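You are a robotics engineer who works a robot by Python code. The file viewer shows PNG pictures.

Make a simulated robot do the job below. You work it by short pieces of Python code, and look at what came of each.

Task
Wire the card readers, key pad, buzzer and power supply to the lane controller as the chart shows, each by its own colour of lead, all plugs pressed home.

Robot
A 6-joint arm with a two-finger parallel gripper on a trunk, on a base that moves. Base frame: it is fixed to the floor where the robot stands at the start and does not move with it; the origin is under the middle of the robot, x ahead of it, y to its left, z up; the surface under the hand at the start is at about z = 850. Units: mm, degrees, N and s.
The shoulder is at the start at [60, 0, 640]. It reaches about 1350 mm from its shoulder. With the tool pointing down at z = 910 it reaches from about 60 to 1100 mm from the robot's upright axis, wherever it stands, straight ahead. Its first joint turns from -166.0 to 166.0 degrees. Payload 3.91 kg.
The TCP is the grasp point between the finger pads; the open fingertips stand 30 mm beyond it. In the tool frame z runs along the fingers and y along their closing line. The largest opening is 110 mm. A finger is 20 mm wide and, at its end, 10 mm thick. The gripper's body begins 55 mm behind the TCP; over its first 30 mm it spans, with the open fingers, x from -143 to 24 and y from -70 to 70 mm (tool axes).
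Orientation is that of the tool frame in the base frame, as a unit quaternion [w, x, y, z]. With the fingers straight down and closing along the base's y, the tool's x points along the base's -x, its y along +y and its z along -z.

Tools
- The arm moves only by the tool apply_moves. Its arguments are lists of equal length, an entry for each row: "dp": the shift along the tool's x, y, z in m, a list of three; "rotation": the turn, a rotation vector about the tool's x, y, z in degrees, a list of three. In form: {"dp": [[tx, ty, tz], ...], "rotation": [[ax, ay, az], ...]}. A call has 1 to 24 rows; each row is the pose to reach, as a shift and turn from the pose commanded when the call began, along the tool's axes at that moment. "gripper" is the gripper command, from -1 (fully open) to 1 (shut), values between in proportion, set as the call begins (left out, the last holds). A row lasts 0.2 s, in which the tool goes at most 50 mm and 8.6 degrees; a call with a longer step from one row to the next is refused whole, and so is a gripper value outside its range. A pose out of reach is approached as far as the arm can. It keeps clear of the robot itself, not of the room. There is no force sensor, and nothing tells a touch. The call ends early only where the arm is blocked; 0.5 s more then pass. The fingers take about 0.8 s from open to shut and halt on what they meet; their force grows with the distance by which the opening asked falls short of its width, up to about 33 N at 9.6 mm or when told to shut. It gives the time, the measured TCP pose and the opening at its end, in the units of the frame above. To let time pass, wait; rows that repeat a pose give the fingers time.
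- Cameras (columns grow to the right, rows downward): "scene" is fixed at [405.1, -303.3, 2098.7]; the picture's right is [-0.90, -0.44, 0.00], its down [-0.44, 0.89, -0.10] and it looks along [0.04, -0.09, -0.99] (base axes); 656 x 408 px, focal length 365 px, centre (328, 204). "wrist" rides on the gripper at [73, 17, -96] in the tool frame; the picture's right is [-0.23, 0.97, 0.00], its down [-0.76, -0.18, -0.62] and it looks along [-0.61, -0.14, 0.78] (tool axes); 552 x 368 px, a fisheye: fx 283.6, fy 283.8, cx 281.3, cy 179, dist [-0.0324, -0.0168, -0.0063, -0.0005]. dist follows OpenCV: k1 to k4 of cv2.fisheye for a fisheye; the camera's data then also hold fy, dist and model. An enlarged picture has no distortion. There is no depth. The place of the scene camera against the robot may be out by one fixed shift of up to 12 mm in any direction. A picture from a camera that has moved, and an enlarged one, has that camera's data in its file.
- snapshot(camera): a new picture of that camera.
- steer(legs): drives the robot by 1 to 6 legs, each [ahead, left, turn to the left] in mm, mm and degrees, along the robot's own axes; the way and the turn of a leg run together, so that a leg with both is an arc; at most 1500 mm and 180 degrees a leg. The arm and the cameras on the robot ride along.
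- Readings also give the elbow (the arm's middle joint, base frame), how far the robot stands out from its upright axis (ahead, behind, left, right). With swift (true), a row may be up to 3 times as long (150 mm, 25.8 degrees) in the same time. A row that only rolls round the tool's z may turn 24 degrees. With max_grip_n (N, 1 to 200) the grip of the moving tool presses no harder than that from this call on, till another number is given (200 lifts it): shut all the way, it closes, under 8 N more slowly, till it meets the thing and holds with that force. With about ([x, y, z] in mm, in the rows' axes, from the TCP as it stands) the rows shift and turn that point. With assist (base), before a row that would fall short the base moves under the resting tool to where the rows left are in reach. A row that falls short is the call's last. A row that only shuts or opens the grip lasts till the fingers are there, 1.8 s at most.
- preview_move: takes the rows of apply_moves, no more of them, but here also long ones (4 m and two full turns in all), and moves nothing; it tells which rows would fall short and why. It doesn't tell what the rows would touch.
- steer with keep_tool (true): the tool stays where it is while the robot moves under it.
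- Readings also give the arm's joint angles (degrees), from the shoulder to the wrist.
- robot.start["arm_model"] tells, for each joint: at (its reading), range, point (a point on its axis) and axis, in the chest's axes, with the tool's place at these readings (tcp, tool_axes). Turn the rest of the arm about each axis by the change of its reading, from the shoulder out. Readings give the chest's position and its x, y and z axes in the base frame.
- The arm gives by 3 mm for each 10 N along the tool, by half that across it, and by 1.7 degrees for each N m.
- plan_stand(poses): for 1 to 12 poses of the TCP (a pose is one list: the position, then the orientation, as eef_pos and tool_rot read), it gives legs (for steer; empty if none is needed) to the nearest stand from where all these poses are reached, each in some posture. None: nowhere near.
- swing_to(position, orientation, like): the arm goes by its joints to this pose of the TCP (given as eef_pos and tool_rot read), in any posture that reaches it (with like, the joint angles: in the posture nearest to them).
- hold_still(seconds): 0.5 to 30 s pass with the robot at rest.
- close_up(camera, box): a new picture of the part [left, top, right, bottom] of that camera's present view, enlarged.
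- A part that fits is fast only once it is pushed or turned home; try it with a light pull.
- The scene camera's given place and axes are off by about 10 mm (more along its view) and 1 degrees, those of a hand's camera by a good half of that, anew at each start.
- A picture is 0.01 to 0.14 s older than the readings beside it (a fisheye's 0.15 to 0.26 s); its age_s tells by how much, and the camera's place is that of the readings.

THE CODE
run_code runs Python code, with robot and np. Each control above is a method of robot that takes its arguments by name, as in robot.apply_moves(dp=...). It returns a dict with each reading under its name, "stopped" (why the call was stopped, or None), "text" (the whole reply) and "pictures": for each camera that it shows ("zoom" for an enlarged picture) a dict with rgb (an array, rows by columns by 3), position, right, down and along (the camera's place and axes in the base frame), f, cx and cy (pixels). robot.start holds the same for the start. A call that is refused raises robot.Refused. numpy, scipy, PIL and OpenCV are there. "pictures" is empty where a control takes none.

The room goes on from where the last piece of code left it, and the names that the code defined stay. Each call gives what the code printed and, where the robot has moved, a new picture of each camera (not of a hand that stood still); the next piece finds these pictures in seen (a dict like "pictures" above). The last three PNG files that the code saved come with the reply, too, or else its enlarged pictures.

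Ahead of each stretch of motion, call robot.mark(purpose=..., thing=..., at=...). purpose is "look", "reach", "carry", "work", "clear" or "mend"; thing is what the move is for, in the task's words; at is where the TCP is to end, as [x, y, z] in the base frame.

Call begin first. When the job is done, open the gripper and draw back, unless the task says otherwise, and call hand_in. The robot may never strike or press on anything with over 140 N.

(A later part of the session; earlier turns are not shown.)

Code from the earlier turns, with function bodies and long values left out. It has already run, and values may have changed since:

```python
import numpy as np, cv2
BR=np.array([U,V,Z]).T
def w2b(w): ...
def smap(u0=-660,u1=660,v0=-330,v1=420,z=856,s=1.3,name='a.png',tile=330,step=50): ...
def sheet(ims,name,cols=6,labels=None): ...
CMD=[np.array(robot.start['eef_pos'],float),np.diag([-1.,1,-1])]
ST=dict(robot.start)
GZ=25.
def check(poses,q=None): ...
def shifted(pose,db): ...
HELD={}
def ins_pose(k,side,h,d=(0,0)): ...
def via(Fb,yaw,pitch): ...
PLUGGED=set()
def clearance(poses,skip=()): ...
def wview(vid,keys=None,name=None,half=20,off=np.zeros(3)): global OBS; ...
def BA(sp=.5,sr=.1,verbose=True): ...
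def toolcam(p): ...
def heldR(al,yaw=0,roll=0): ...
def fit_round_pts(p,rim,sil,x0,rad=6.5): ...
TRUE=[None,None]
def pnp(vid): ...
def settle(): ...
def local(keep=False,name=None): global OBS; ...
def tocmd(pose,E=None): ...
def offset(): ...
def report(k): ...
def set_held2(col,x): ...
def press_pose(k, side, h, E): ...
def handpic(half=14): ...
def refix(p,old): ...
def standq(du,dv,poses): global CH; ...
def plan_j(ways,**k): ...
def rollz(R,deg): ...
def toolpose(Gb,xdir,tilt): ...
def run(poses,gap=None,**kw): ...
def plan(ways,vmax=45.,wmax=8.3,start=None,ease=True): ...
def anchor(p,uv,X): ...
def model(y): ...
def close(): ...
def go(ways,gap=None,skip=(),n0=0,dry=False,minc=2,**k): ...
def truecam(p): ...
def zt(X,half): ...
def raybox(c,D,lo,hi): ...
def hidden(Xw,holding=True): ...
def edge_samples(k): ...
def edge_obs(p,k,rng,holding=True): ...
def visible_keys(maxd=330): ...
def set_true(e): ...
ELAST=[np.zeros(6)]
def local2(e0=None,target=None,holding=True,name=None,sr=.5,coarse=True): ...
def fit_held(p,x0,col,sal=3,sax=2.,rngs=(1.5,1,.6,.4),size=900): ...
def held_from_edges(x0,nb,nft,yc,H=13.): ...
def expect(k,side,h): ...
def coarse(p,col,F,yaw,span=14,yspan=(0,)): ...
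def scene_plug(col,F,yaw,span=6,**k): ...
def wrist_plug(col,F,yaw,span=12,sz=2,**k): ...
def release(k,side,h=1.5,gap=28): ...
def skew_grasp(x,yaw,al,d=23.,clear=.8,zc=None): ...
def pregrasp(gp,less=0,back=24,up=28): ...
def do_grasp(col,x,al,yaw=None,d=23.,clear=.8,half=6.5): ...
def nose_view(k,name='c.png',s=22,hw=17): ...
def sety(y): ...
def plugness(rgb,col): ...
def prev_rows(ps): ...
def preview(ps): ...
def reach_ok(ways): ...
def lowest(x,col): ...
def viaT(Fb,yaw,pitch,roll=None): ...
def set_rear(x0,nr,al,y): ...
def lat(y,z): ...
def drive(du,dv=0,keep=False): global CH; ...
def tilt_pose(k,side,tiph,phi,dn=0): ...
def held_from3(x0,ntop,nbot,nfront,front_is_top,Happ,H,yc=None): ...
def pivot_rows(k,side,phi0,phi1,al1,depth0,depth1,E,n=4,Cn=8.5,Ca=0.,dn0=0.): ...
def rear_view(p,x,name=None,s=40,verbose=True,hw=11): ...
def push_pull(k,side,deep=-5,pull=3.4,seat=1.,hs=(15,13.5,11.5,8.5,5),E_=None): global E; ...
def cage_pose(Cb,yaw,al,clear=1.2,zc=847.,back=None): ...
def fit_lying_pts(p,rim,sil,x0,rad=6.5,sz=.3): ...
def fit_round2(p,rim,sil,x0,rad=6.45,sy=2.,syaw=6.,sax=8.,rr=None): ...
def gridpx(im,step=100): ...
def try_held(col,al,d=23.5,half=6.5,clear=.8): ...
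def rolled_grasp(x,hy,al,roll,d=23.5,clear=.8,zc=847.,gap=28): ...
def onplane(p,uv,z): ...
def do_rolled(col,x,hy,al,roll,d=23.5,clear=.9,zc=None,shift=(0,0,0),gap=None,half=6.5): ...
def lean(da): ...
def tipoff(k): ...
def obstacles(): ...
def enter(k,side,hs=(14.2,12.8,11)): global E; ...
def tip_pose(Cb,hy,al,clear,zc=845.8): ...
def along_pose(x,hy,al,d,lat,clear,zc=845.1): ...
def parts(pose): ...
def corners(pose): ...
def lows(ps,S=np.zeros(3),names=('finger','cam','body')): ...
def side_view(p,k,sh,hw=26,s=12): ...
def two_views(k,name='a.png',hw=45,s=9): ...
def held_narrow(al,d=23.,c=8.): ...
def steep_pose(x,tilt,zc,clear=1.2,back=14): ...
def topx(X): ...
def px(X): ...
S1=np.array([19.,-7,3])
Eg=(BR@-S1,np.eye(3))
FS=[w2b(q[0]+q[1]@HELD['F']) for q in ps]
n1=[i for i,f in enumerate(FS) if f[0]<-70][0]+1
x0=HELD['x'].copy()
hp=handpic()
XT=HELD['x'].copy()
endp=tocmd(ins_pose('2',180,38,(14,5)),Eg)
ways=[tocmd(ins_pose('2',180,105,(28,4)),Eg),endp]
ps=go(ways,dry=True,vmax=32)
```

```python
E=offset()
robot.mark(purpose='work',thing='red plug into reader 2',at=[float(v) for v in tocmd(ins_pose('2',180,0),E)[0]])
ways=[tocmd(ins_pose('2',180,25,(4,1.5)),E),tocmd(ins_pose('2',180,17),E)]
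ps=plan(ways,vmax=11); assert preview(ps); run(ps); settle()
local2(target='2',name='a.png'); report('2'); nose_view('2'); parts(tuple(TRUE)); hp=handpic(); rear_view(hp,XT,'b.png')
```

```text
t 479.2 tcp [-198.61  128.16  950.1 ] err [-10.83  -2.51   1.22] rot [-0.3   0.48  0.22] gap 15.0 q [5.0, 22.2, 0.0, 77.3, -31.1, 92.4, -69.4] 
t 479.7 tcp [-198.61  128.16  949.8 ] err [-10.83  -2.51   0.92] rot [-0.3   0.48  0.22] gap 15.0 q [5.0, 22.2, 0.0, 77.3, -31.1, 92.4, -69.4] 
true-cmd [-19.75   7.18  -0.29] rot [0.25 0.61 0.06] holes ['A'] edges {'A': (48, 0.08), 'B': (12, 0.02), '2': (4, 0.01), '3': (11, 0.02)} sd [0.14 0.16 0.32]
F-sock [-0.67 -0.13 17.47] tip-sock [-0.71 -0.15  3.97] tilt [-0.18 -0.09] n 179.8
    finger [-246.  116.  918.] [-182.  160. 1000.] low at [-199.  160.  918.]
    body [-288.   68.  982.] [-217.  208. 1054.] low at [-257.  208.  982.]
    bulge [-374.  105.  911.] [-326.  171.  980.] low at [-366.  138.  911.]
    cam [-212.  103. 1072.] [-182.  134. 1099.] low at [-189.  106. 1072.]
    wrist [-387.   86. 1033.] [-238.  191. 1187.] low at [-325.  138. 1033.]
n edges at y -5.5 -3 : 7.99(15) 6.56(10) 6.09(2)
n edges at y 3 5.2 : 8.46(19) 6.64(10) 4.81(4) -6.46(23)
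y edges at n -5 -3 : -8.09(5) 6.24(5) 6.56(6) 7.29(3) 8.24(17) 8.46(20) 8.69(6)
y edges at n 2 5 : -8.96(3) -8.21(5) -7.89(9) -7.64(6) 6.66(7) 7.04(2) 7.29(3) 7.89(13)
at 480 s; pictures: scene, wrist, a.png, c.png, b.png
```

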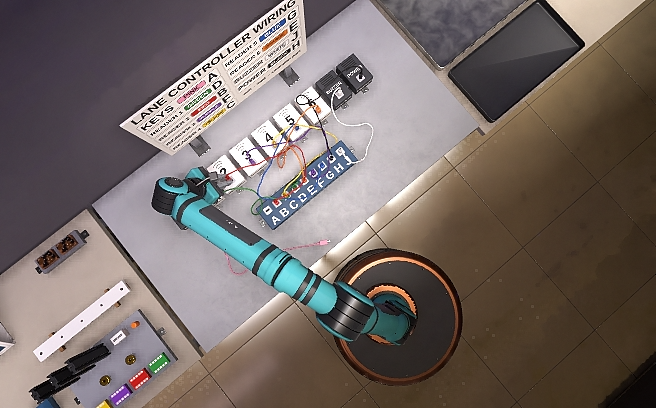

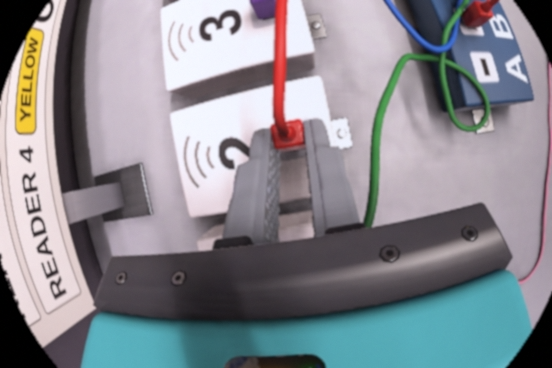

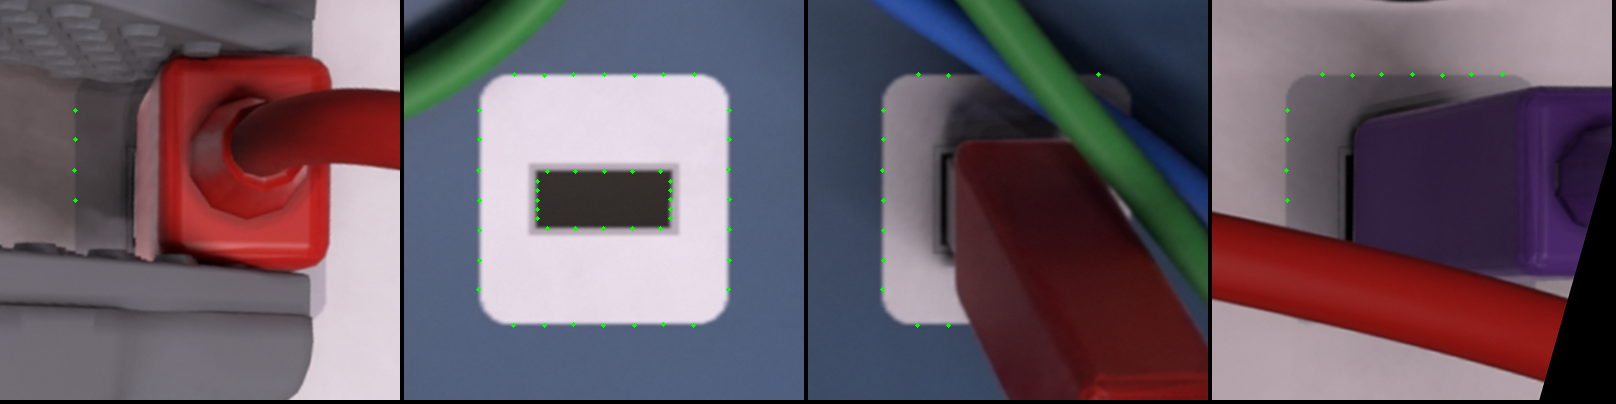

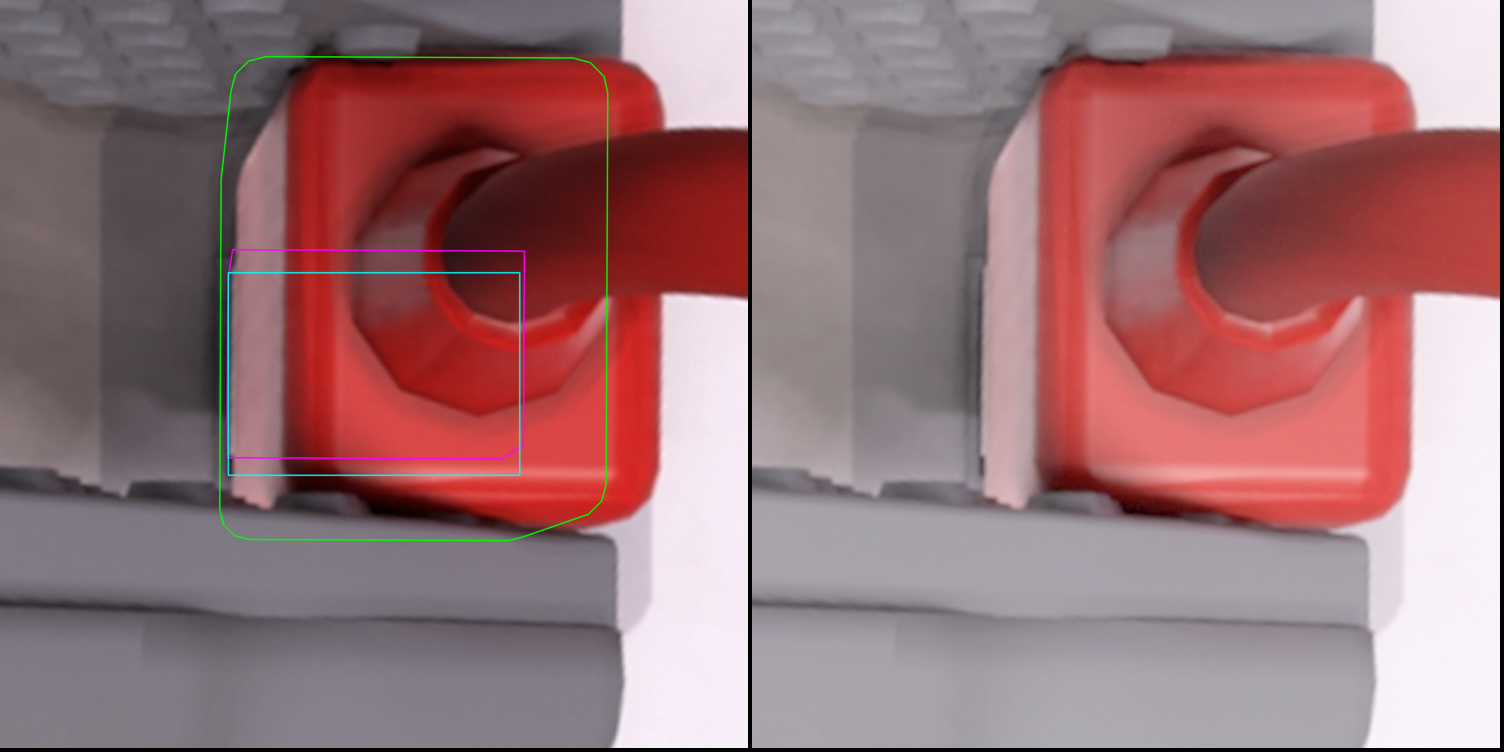

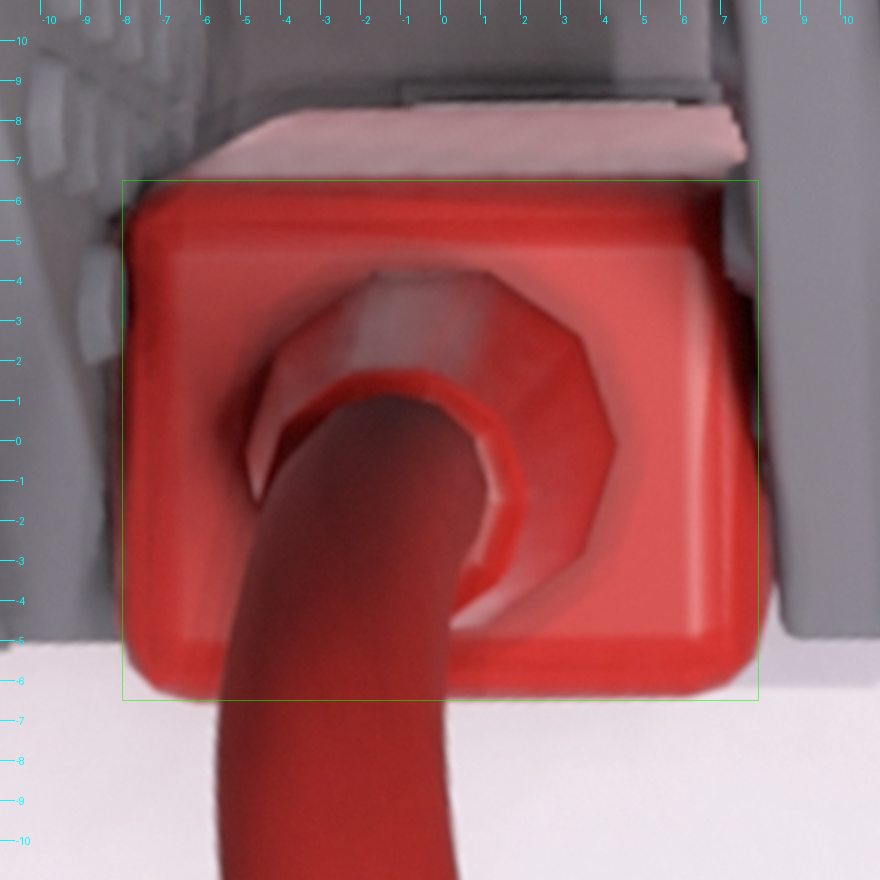

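```python
dz=enter('2',180,hs=(15,13,10.5)); nose_view('2')
```

```text
t 480.7 tcp [-197.78  127.76  944.7 ] err [-10.53  -2.89   2.85] rot [-0.02  0.34  0.43] gap 15.0 q [4.9, 22.1, 0.0, 78.3, -31.6, 91.3, -69.1] 
t 481.2 tcp [-197.95  127.9   944.3 ] err [-10.71  -2.75   2.45] rot [-0.11  0.27  0.5 ] gap 15.0 q [4.9, 22.1, 0.0, 78.2, -31.6, 91.4, -69.1] 
true-cmd [-20.3    6.82  -0.07] rot [0.51 0.32 0.32] holes ['A'] edges {'A': (48, 0.07), 'B': (13, 0.06), '2': (4, 0.01), '3': (11, 0.03)} sd [0.13 0.14 0.31]
F-sock [-0.44 -0.24 10.74] tip-sock [-0.37 -0.18 -2.76] tilt [0.29 0.26] n -179.7
held back by 1.53
at 481 s; pictures: scene, wrist, c.png
```

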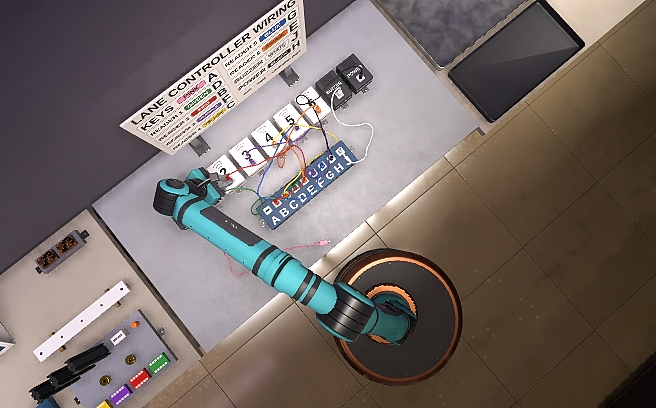

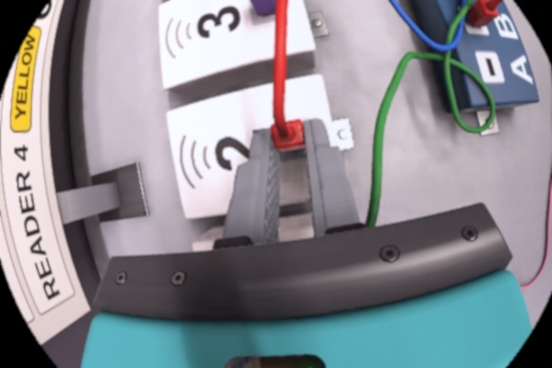

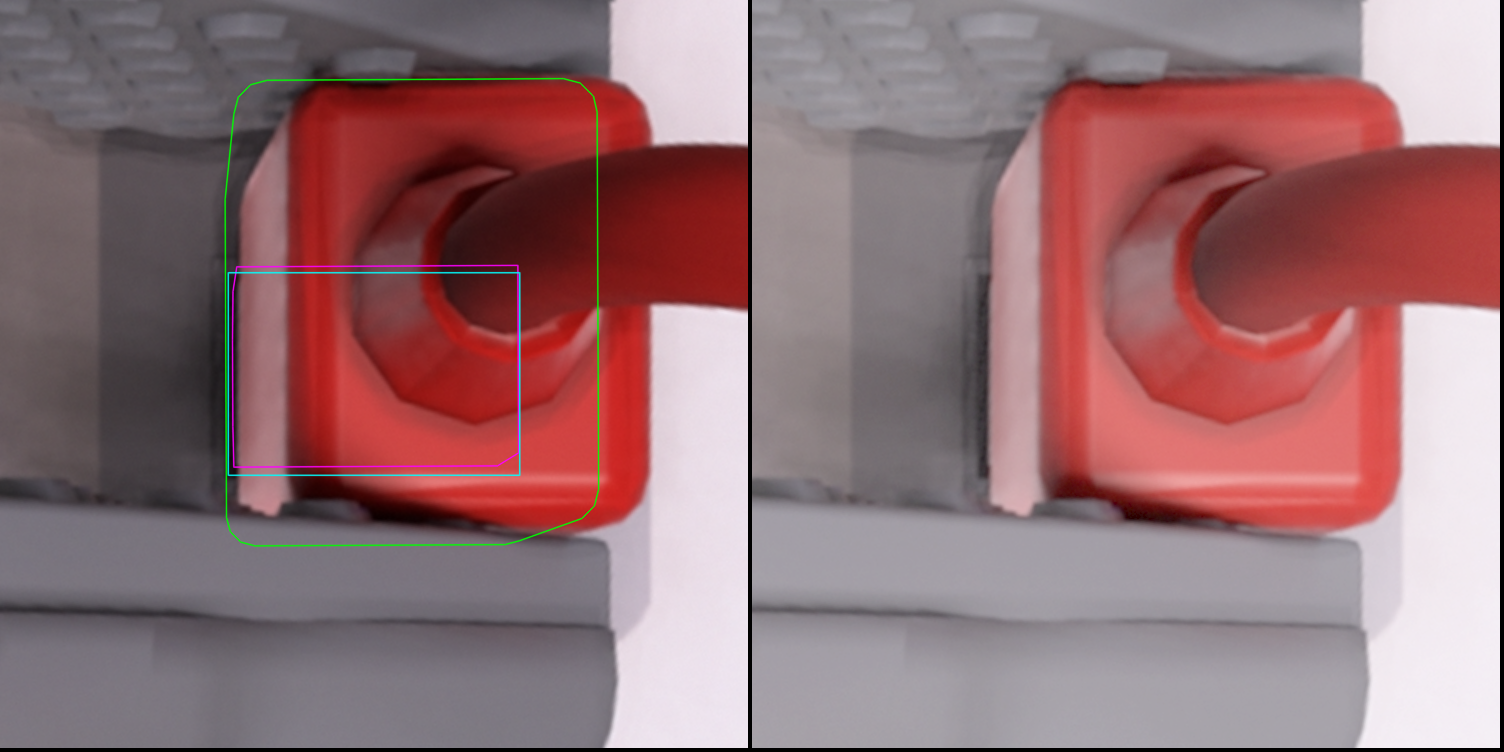

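```python
z0=((np.array(ST['eef_pos'])-CMD[0])@BR)[2]
h=push_pull('2',180,deep=-5,pull=3.7,hs=(9,6.5,4)); nose_view('2'); hp=handpic(); rear_view(hp,XT,'b.png'); parts(tuple(TRUE))
```

```text
t 483.3 tcp [-197.05  128.09  934.7 ] err [-10.46  -3.08  -0.2 ] rot [-0.45  0.4   0.42] gap 15.0 q [5.1, 22.5, 0.0, 78.6, -31.0, 91.2, -68.8] 
t 484.0 tcp [-196.78  127.99  934.9 ] err [-10.2   -3.18  -0.  ] rot [-0.39  0.57  0.1 ] gap 15.0 q [5.2, 22.4, 0.0, 78.7, -30.8, 91.1, -68.8] 
true-cmd [-20.5    6.85  -2.94] rot [0.23 0.61 0.12] holes ['A'] edges {'A': (48, 0.07), 'B': (13, 0.03), '2': (4, 0.01), '3': (12, 0.03)} sd [0.11 0.12 0.28]
F-sock [-0.3  -0.1   0.81] tip-sock [ -0.37  -0.16 -12.69] tilt [-0.29 -0.28] n 179.8
seat height 0.81, pull stretch 2.89 mm
n edges at y -5.5 -3 : 8.49(2) 7.96(8) 6.56(9)
n edges at y 3 5.2 : 9.34(3) 8.74(7) 8.34(14) 7.94(2) 6.64(9) 4.84(3) -4.89(3) -6.46(14) -7.46(6)
y edges at n -5 -3 : -8.09(4) 6.21(5) 6.54(5) 7.26(3) 8.24(12) 8.46(11) 8.69(3)
y edges at n 2 5 : -8.94(2) -8.19(5) -7.86(5) -7.66(3) 6.14(2) 6.61(6) 6.79(4) 7.09(3) 7.96(6)
    finger [-245.  116.  901.] [-182.  160.  984.] low at [-199.  160.  901.]
    body [-287.   68.  965.] [-216.  209. 1038.] low at [-257.  208.  965.]
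    bulge [-373.  105.  894.] [-325.  172.  964.] low at [-366.  138.  894.]
    cam [-212.  104. 1056.] [-182.  135. 1083.] low at [-188.  107. 1056.]
    wrist [-387.   87. 1017.] [-237.  191. 1170.] low at [-324.  139. 1017.]
at 484 s; pictures: scene, wrist, c.png, b.png
```

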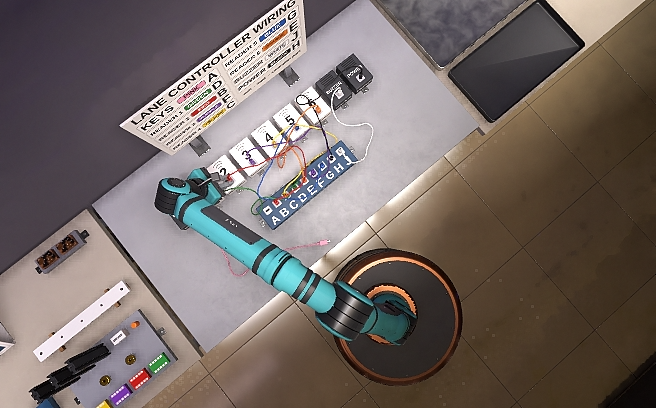

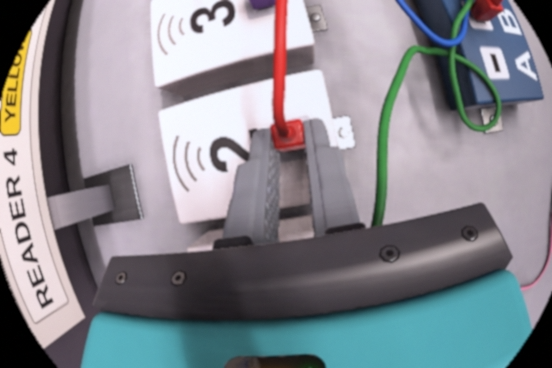

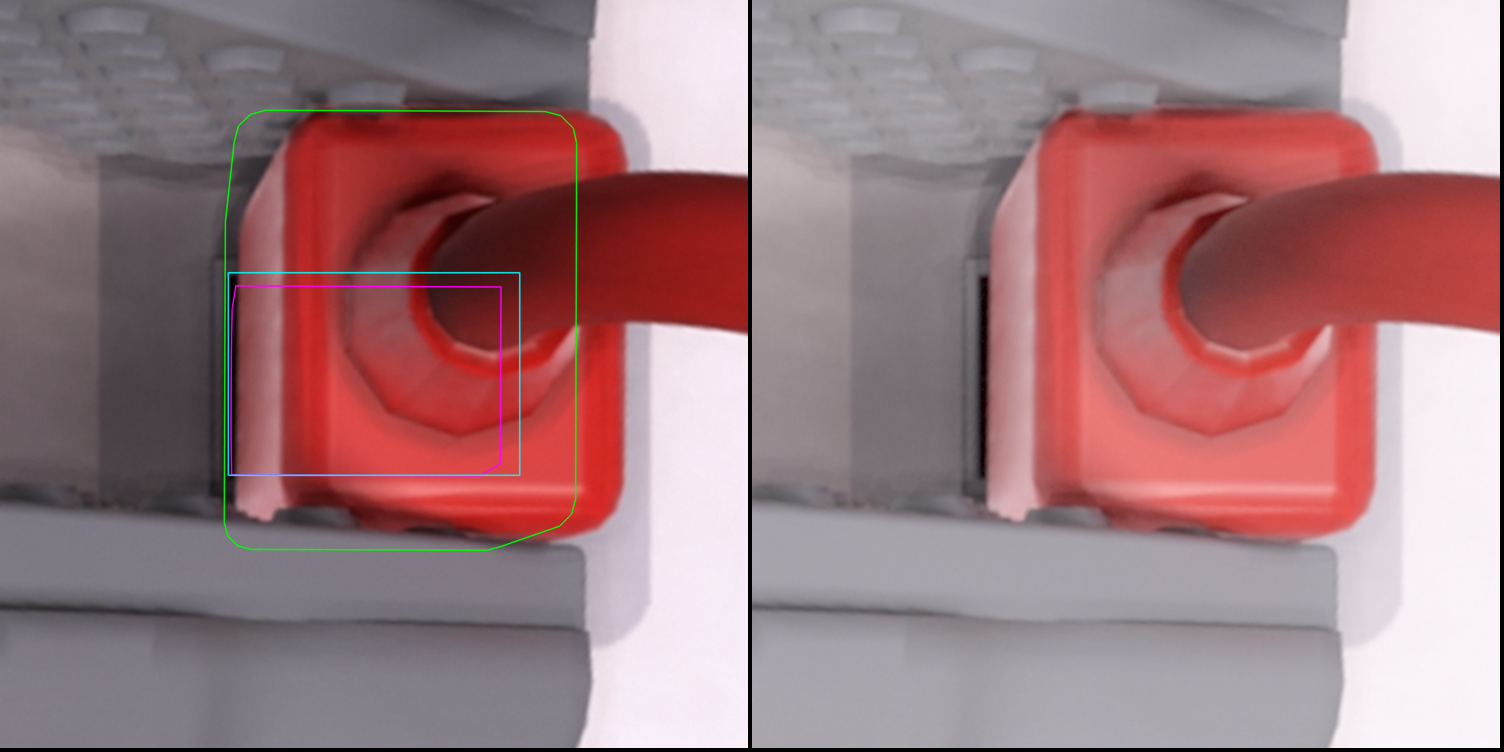

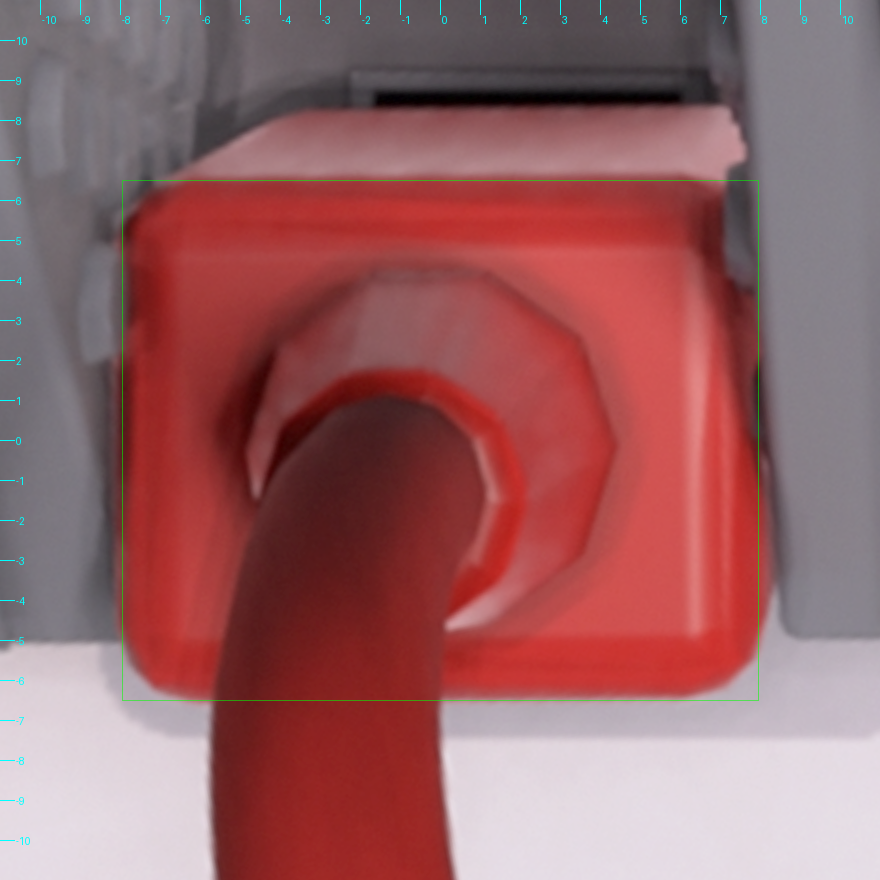

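```python
PLUGGED.add('2')
smap(-460,100,-300,100,z=856,s=2.4,name='c.png')
x,ov=scene_plug('pink',(-68,-232),-25,span=10); print(x); sheet(ov,'b.png')
XR=x.copy()
S=np.array([20.,0,2.]); AL=38
xc=x.copy(); xc[:3]+=S
gp=rolled_grasp(xc,x[3],AL,0,23.5,.9,xc[2]-6.5); pg=pregrasp(gp)
cur=press_pose('2',180,1.,E)
bo=shifted(cur,[-2,0,72]); print(w2b(bo[0]+bo[1][:,2]*GZ))
ways=[bo,toolpose([-165,110,1040],-8,-24),toolpose([-120,-20,1060],-70,0),toolpose([-115,-140,1010],-140,18),toolpose([-112,-198,935],-190,42),pg]
ps=go(ways,dry=True,start=cur); Q=check(ps); print(Q.round(0)[::2]); lows(ps[::2],S,names=('finger','cam','bulge'))
parts(shifted(gp,-S)); clearance([shifted(gp,-S)]); clearance([shifted(q,[-20,7,0]) for q in ps[1:]])
```

```text
coarse 0.81 [ -68.  -232.   852.5] -30
pink [ -67.32 -232.02  852.5   -28.13   -0.05    0.01   28.     15.9    13.  ] [81] 51 0.23 sd [0.12 0.14 0.05 0.62 0.5  0.5 ]
[ -67.32 -232.02  852.5   -28.13   -0.05    0.01   28.     15.9    13.  ]
[-174.74  130.9   983.38]
qmin [ -0. -12.   0.  67. -34.  77. -72.   0.] qmax [ 17.  23.   0. 116.   0. 105. 143.   0.] maxstep [ 2.  2.  0.  4.  6.  4. 10.  0.]
clear [(2.9, ('finger', 'plug2'), 0), (13.1, ('bulge', 'plug1'), 0)]
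rows 31
qmin [ -0. -12.   0.  67. -34.  77. -72.   0.] qmax [ 17.  23.   0. 116.   0. 105. 143.   0.] maxstep [ 2.  2.  0.  4.  6.  4. 10.  0.]
[[  6.  23.   0.  77. -32.  92. -70.   0.]
 [  7.  22.   0.  68. -28. 100. -72.   0.]
 [ 10.  19.   0.  68. -17. 101. -63.   0.]
 [ 13.  15.   0.  72. -10. 100. -50.   0.]
 [ 15.  11.   0.  77.  -5.  98. -36.   0.]
 [ 17.   6.   0.  82.  -1.  94. -22.   0.]
 [ 17.   2.   0.  87.   0.  89.  -7.   0.]
 [ 17.  -3.   0.  93.  -1.  85.  10.   0.]
 [ 15.  -6.   0.  98.  -5.  80.  27.   0.]
 [ 13.  -9.   0. 102. -10.  78.  46.   0.]
 [  9. -11.   0. 106. -16.  78.  67.   0.]
 [  5. -12.   0. 110. -24.  81.  87.   0.]
 [  2. -10.   0. 112. -30.  87. 105.   0.]
 [ -0.  -7.   0. 113. -33.  94. 121.   0.]
 [  0.  -3.   0. 115. -34. 101. 135.   0.]
 [  3.   0.   0. 116. -32. 105. 143.   0.]]
0 finger [-199  153  921] cam [-191  100 1076] bulge [-367  132  913]
1 finger [-196  145 1007] cam [-179   92 1160] bulge [-364  133 1010]
2 finger [-190   72 1036] cam [-147   49 1183] bulge [-343  136 1070]
3 finger [-182   45 1044] cam [-132    1 1184] bulge [-289   93 1093]
4 finger [-174   20 1049] cam [-127  -43 1183] bulge [-261   91 1108]
5 finger [-167   -4 1052] cam [-133  -86 1179] bulge [-228   84 1120]
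6 finger [-115  -38 1052] cam [-126 -125 1173] bulge [-133   83 1128]
7 finger [-160  -70 1045] cam [-150 -161 1159] bulge [-167   46 1128]
8 finger [-160  -90 1033] cam [-178 -187 1142] bulge [-137   18 1124]
9 finger [-159 -109 1018] cam [-206 -204 1120] bulge [-111  -16 1117]
10 finger [-155 -127 1001] cam [-232 -211 1094] bulge [ -90  -56 1107]
11 finger [-150 -144  981] cam [-254 -208 1063] bulge [ -78  -97 1097]
12 finger [-144 -157  960] cam [-269 -194 1027] bulge [ -77 -131 1085]
13 finger [-136 -170  936] cam [-275 -175  984] bulge [ -83 -161 1069]
14 finger [-135 -224  904] cam [-263 -152  933] bulge [-106 -245 1043]
15 finger [-120 -229  875] cam [-234 -134  889] bulge [-107 -248 1017]
    finger [-157. -246.  847.] [ -67. -170.  915.] low at [ -98. -240.  847.]
    body [-226. -261.  888.] [ -96. -103.  960.] low at [-188. -247.  888.]
    bulge [-136. -264.  989.] [ -47. -174. 1041.] low at [ -86. -259.  989.]
    cam [-233. -149.  861.] [-198. -113.  889.] low at [-212. -145.  861.]
    wrist [-314. -210.  915.] [-161.  -73. 1068.] low at [-226. -147.  915.]
clear [(1.3, ('finger', 'table'), 0), (15.3, ('cam', 'table'), 0)]
clear []
at 484 s; pictures: scene, wrist, c.png, b.png
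```

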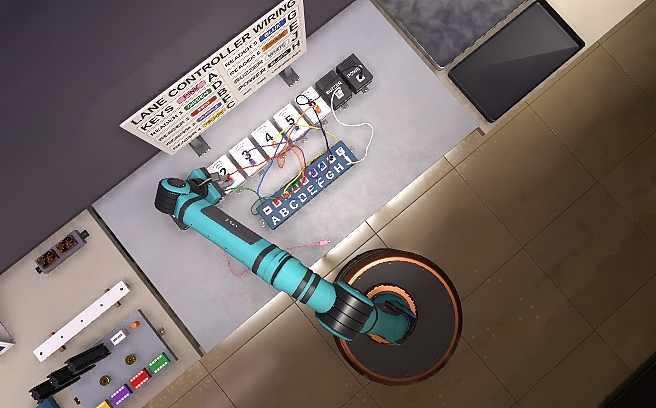

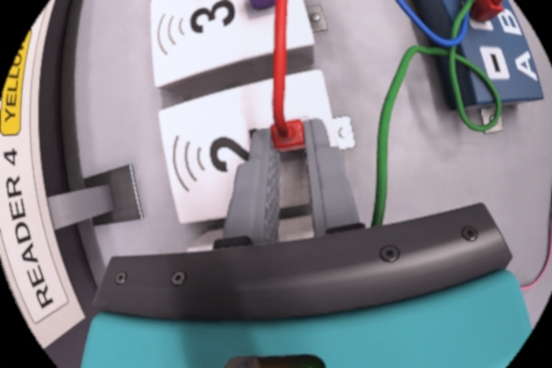

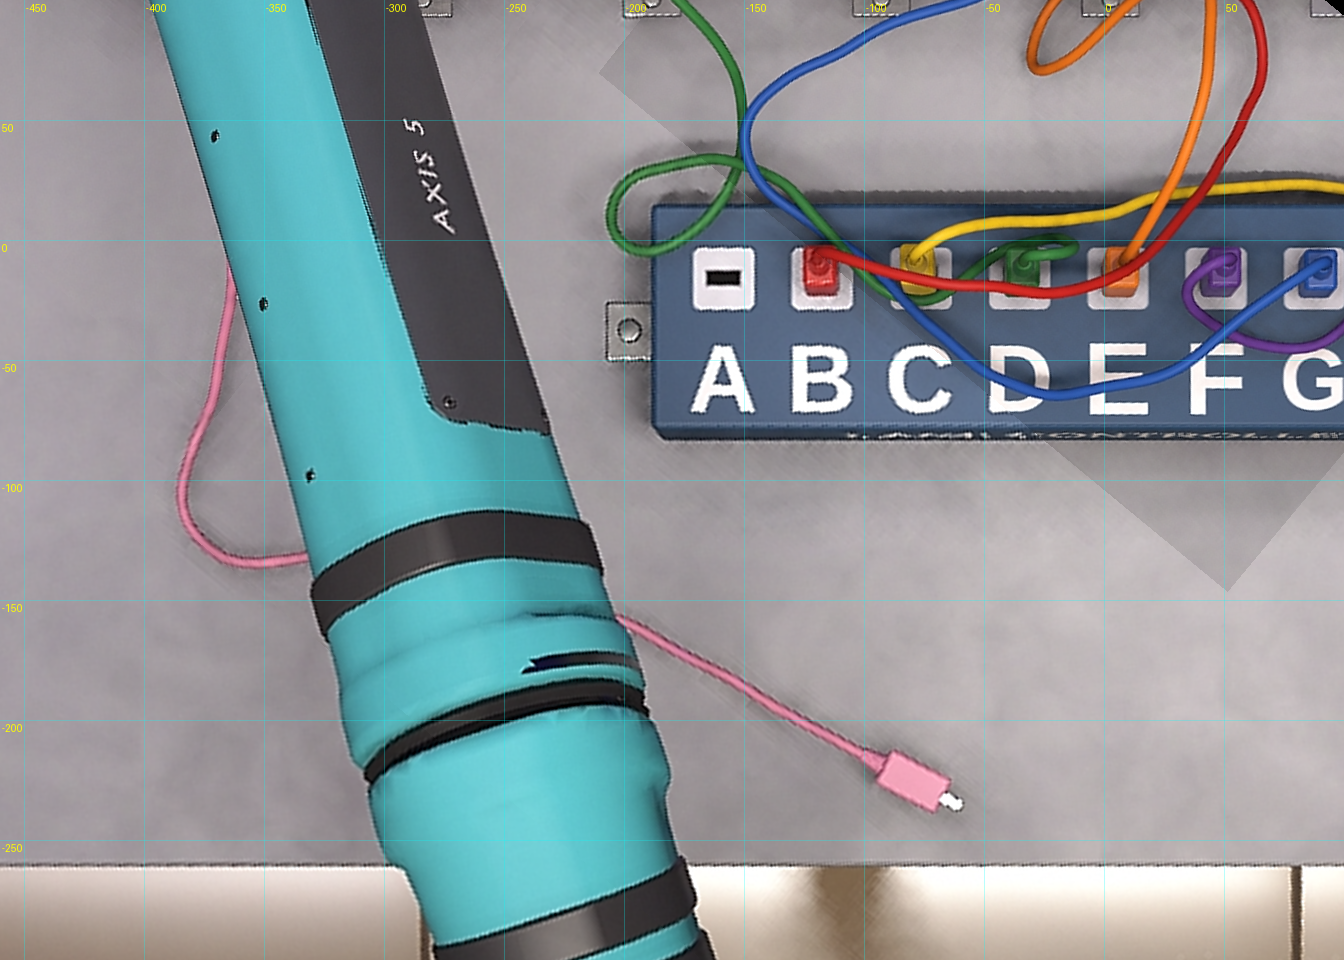

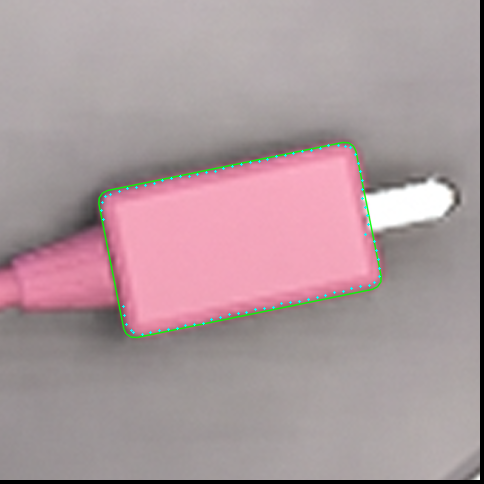

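```python
robot.mark(purpose='clear',thing='red plug in reader 2',at=[float(v) for v in bo[0]])
run([cur],gap=26)
n1=3
run(ps[:n1])
robot.mark(purpose='reach',thing='pink plug for port A',at=[float(v) for v in gp[0]])
assert preview(ps[n1:n1+24])
run(ps[n1:],gap=28); settle()
print(ST['joint angles'],(np.array(ST['eef_pos'])-CMD[0])@BR)
x,ov=wrist_plug('pink',xc[:3],xc[3]); print(x,'S',x[:3]-XR[:3]); sheet(ov,'b.png')
smap(-460,460,-300,260,z=856,s=2.0,name='a.png')
```

```text
t 484.8 tcp [-196.1   128.18  932.9 ] err [-9.52 -2.98  0.7 ] rot [-0.05  0.49  0.2 ] gap 26.1 q [5.1, 22.4, 0.0, 78.8, -31.0, 90.8, -68.5] 
t 485.9 tcp [-195.21  122.99 1040.3 ] err [-11.87  -1.01   0.27] rot [-0.14  0.36  0.5 ] gap 26.1 q [6.0, 21.5, 0.0, 68.2, -27.7, 100.2, -72.4] 
t 491.1 tcp [-135.94 -188.29  982.4 ] err [-8.53 -2.72  1.13] rot [0.06 0.43 0.56] gap 28.0 q [-0.4, -9.4, 0.0, 112.4, -31.4, 90.4, 113.3] 
t 492.5 tcp [-113.81 -206.22  903.5 ] err [-9.17 -4.83  0.25] rot [-0.15  0.33  0.49] gap 28.0 q [1.8, -0.3, 0.0, 116.5, -31.7, 105.3, 142.8] 
t 493.0 tcp [-113.85 -206.13  903.5 ] err [-9.21 -4.74  0.25] rot [-0.34  0.23  0.31] gap 28.0 q [1.8, -0.3, 0.0, 116.5, -31.7, 105.4, 142.8] 
[1.8, -0.3, 0.0, 116.5, -31.7, 105.4, 142.8] [-9.21 -4.74  0.25]
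coarse 0.81 [ -45.32 -232.02  854.5 ] -28.127057879185912
pink [ -45.71 -231.13  854.77  -27.33    0.15    0.34   28.     15.9    13.  ] [82] 78 0.04 sd [0.9  0.51 0.24 0.31 0.34 0.38]
[ -45.71 -231.13  854.77  -27.33    0.15    0.34   28.     15.9    13.  ] S [21.62  0.89  2.27]
at 493 s; pictures: scene, wrist, b.png, a.png
```

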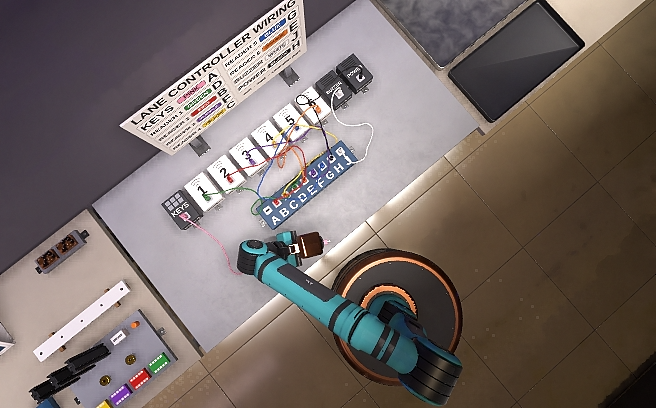

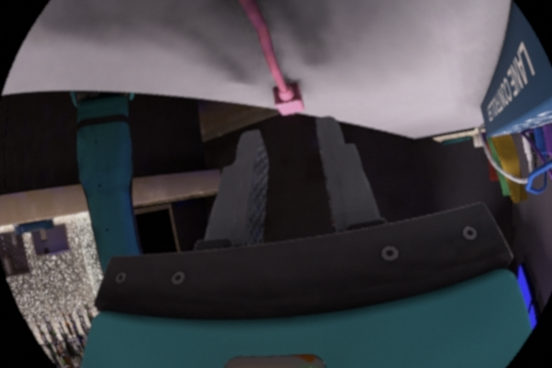

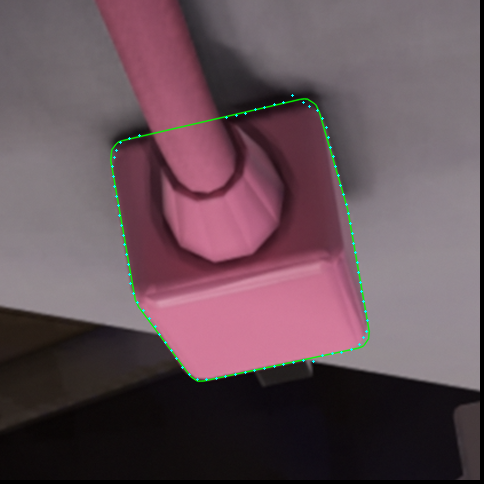

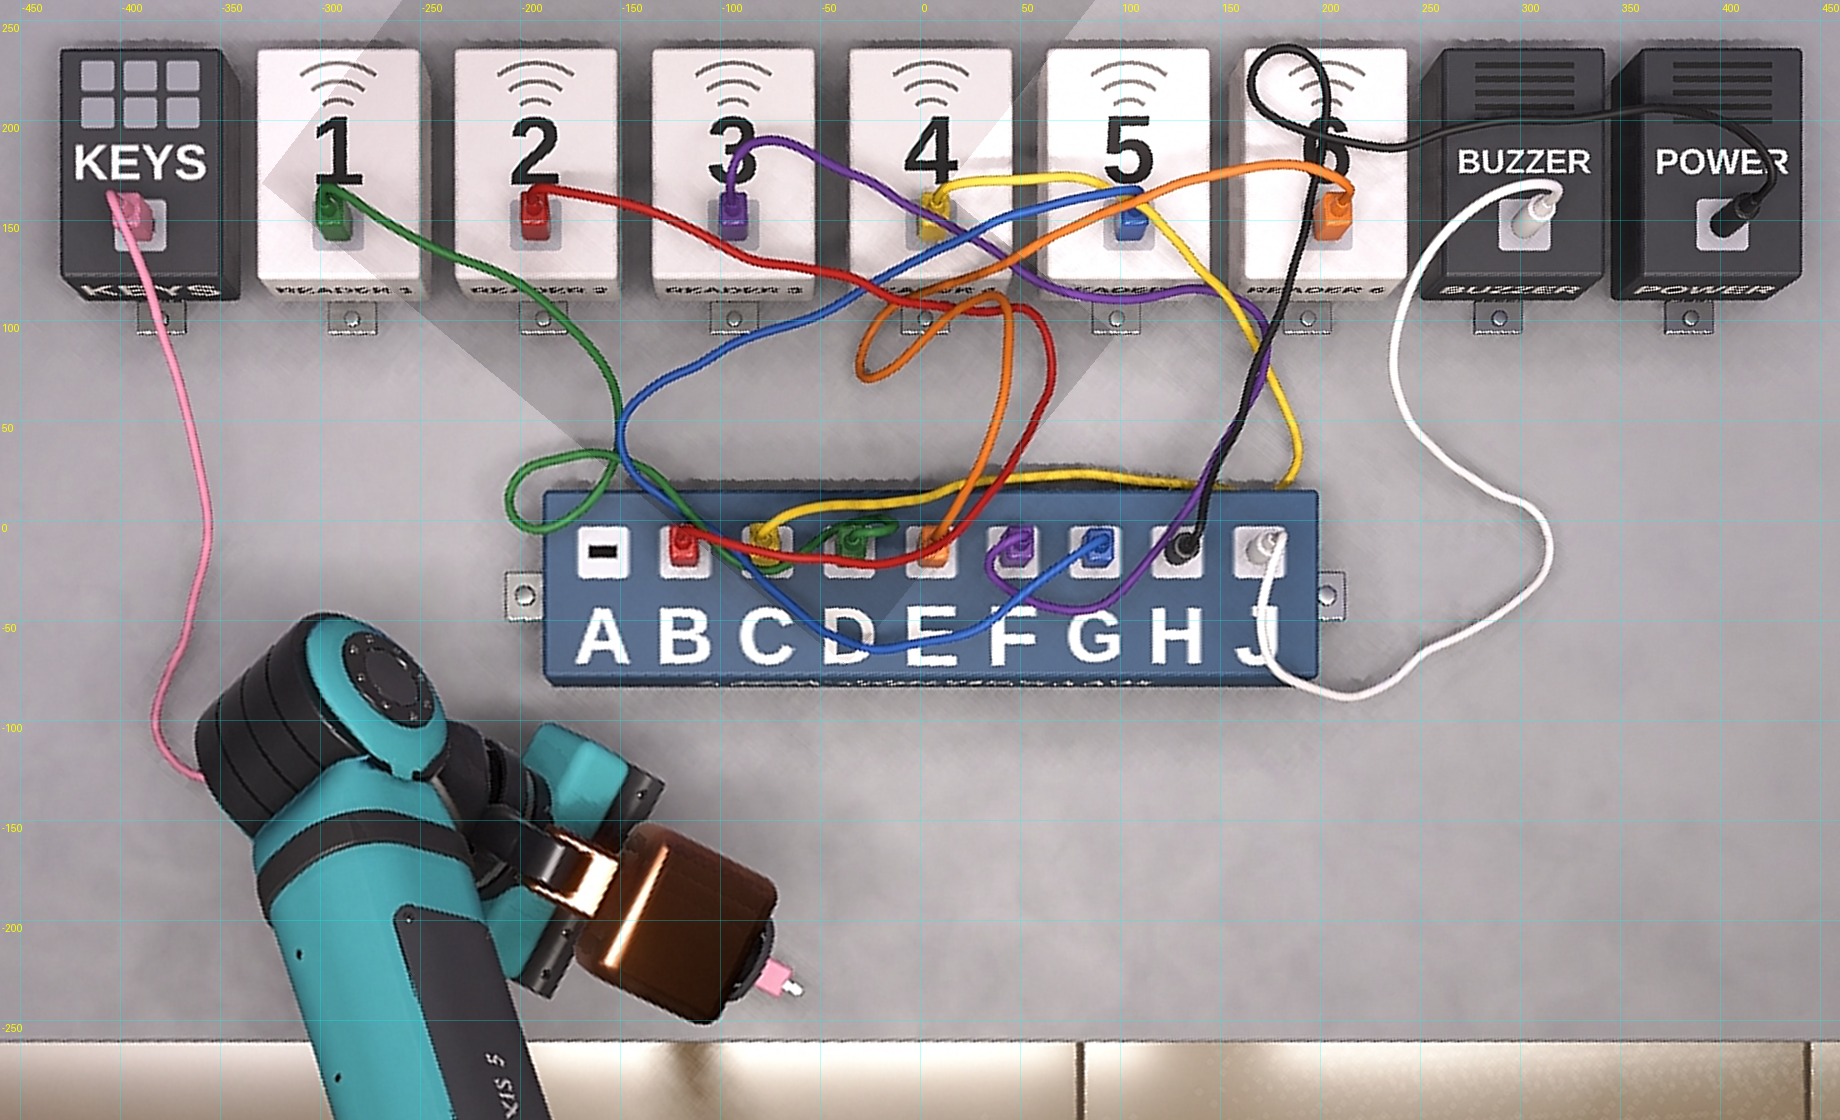

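```python
S=x[:3]-XR[:3]; AL=38
gp=rolled_grasp(x,x[3],AL,0,23.5,.9,x[2]-6.5)
robot.mark(purpose='reach',thing='pink plug for port A',at=[float(v) for v in gp[0]])
do_rolled('pink',x,x[3],AL,0,shift=-S)
x0=HELD['x'].copy(); hp=handpic(); rear_view(hp,x0,'b.png')
```

```text
clear [(1.3, ('finger', 'table'), 3), (15.3, ('cam', 'table'), 3)]
t 494.4 tcp [ -90.46 -213.87  876.8 ] err [-8.34 -1.56  1.28] rot [-0.34  0.22  0.33] gap 28.0 q [3.4, -0.9, 0.0, 120.3, -32.9, 101.6, 142.6] 
t 495.2 tcp [ -90.41 -213.74  877.  ] err [-8.29 -1.42  1.48] rot [-0.07  0.47  0.34] gap 15.1 q [3.5, -1.0, 0.0, 120.3, -32.7, 101.3, 142.6] 
t 495.7 tcp [ -90.54 -213.69  877.  ] err [-8.43 -1.37  1.48] rot [-0.11  0.58  0.26] gap 15.0 q [3.5, -1.0, 0.0, 120.3, -32.7, 101.3, 142.6] 
F [-9.35 -0.4  44.7 ]
n edges at y -5.5 -3 : 8.06(26) 5.31(6)
n edges at y 3 5.2 : 9.04(6) 8.66(24) 5.01(7) -6.94(3) -7.21(4)
y edges at n -5 -3 : -8.04(5) 8.24(3) 8.56(6)
y edges at n 2 5 : -8.91(4) -7.56(2) -6.91(3) 6.69(2) 7.19(3)
at 496 s; pictures: scene, wrist, b.png
```

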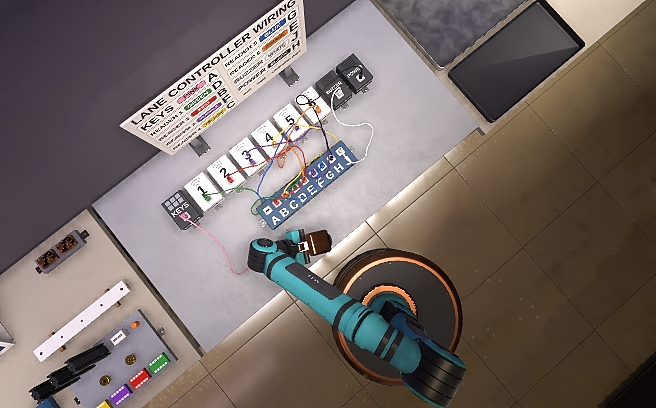

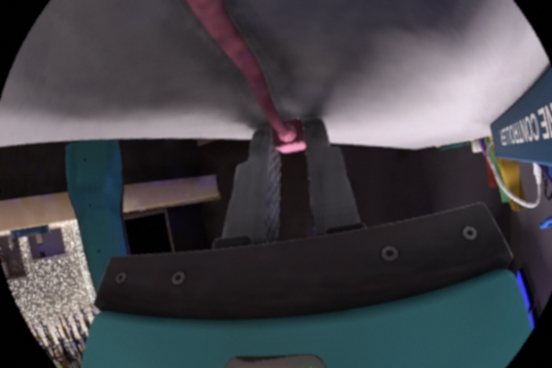

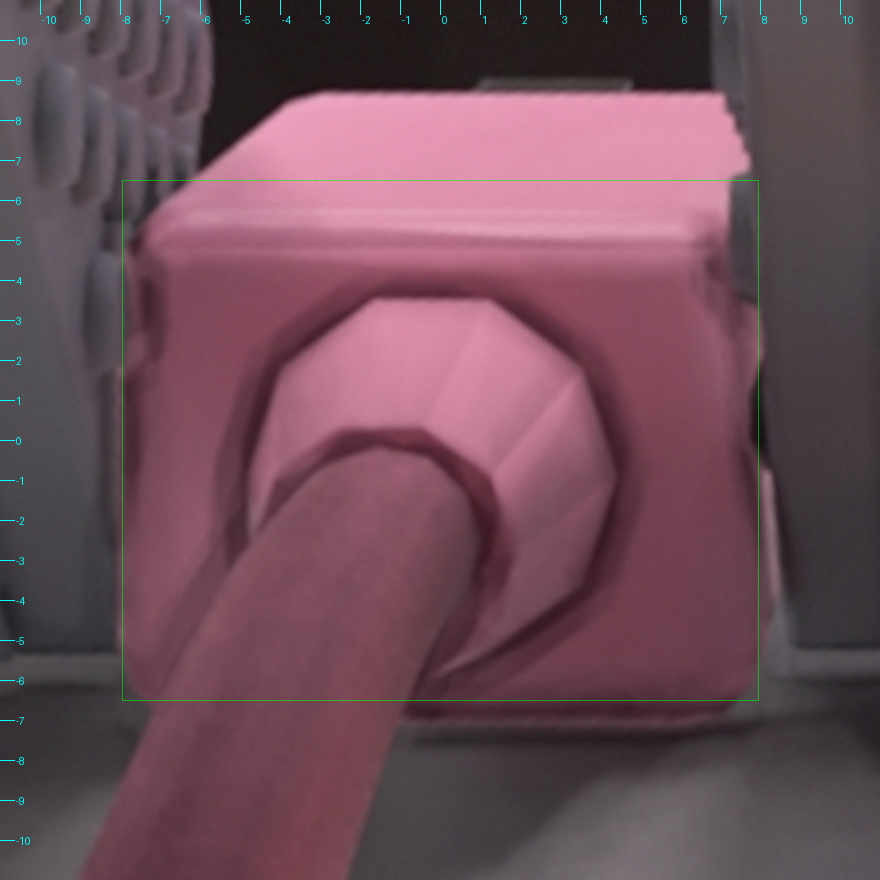

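```python
held_from_edges(x0,-7.2,8.7,0.)
S1=np.array([20.,-3.5,2]); Eg=(BR@-S1,np.eye(3))
F0=w2b(CMD[0]+CMD[1]@HELD['F']); print(F0)
endp=tocmd(ins_pose('A',180,26,(5,-14)),Eg)
ways=[via(F0+[-6,6,32],-25,5),via([-78,-185,955],20,32),via([-100,-140,995],85,62),via([-120,-92,990],145,83),via([-130,-58,950],177,90),endp]
ps=go(ways,dry=True,n0=1,vmax=40); Q=check(ps); print(Q.round(0)[::3]); lows(ps[::3],S1,names=('finger','cam','bulge')); clearance([shifted(q,-S1) for q in ps[1:]])
q=ins_pose('A',180,0); parts(q); clearance([q])
```

```text
rear n -0.7 front n -0.2 alpha 39.11 F [-9.21 -0.4  44.81]
[ -45.89 -231.48  855.19]
qmin [  3. -15.   0.  92. -36.  79. -64.   0.] qmax [ 19.   6.   0. 119.   2. 109. 141.   0.] maxstep [ 2.  3.  0.  2.  4.  5. 10.  0.]
clear [(9.6, ('finger', 'plugB'), 28)]
rows 30
qmin [  3. -15.   0.  92. -36.  79. -64.   0.] qmax [ 19.   6.   0. 119.   2. 109. 141.   0.] maxstep [ 2.  3.  0.  2.  4.  5. 10.  0.]
[[  5.  -2.   0. 119. -32. 101. 141.   0.]
 [  5.  -9.   0. 115. -28.  92. 121.   0.]
 [  8. -14.   0. 114. -22.  82.  97.   0.]
 [ 13. -14.   0. 111. -11.  79.  67.   0.]
 [ 18. -11.   0. 105.  -1.  85.  39.   0.]
 [ 19.  -6.   0. 100.   2.  95.  15.   0.]
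 [ 17.  -0.   0.  95.  -2. 103.  -5.   0.]
 [ 12.   4.   0.  92. -12. 109. -25.   0.]
 [  8.   5.   0.  92. -23. 107. -45.   0.]
 [  3.   5.   0.  97. -34.  97. -61.   0.]]
0 finger [-100 -234  866] cam [-216 -142  888] bulge [ -80 -256 1007]
1 finger [-104 -179  925] cam [-237 -171  986] bulge [ -37 -176 1052]
2 finger [-123 -171  952] cam [-235 -211 1038] bulge [ -39 -140 1065]
3 finger [-135 -163  978] cam [-210 -233 1083] bulge [ -55  -92 1074]
4 finger [-141 -159  998] cam [-191 -217 1119] bulge [ -85  -49 1073]
5 finger [-140 -133 1007] cam [-162 -203 1143] bulge [-131  -19 1062]
6 finger [-149 -123 1006] cam [-149 -174 1152] bulge [-186   -7 1041]
7 finger [-156 -114 1003] cam [-150 -142 1155] bulge [-235   35 1013]
8 finger [-138  -62  999] cam [-155 -113 1153] bulge [-293    5  992]
9 finger [-161  -84  971] cam [-165  -94 1126] bulge [-323  -42  949]
clear [(23.6, ('finger', 'plugB'), 28)]
    finger [-220.  -43.  899.] [-151.    1.  977.] low at [-167.    1.  899.]
    body [-266.  -91.  956.] [-194.   49. 1029.] low at [-231.   49.  956.]
    bulge [-346.  -54.  874.] [-293.   12.  945.] low at [-332.  -21.  874.]
    cam [-196.  -56. 1053.] [-168.  -25. 1078.] low at [-172.  -53. 1053.]
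    wrist [-376.  -73. 1000.] [-223.   31. 1155.] low at [-303.  -21. 1000.]
clear [(9.5, ('finger', 'ctrl'), 0)]
at 496 s; pictures: scene, wrist
```

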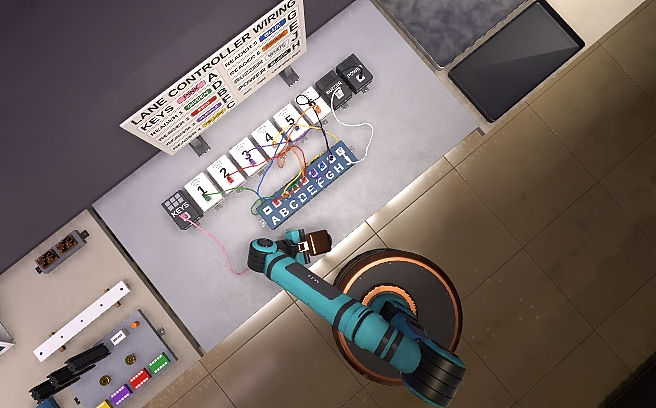

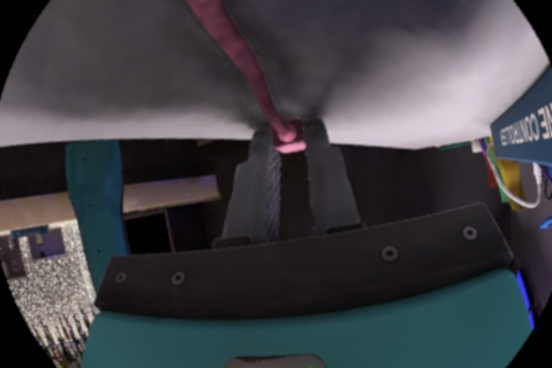

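```python
robot.mark(purpose='carry',thing='pink plug to port A',at=[float(v) for v in endp[0]])
n1=24
run(ps[:n1]); settle()
smap(-480,100,-300,260,z=870,s=2.2,name='a.png')
```

```text
t 501.1 tcp [-138.45  -89.97 1035.9 ] err [-7.39 -3.36  2.28] rot [0.05 0.33 0.43] gap 15.0 q [8.1, 4.6, 0.0, 91.7, -18.6, 108.7, -38.0] 
t 501.6 tcp [-138.45  -89.97 1035.8 ] err [-7.39 -3.36  2.18] rot [0.07 0.3  0.32] gap 15.0 q [8.1, 4.6, 0.0, 91.7, -18.7, 108.7, -38.0]
at 502 s; pictures: scene, wrist, a.png
```

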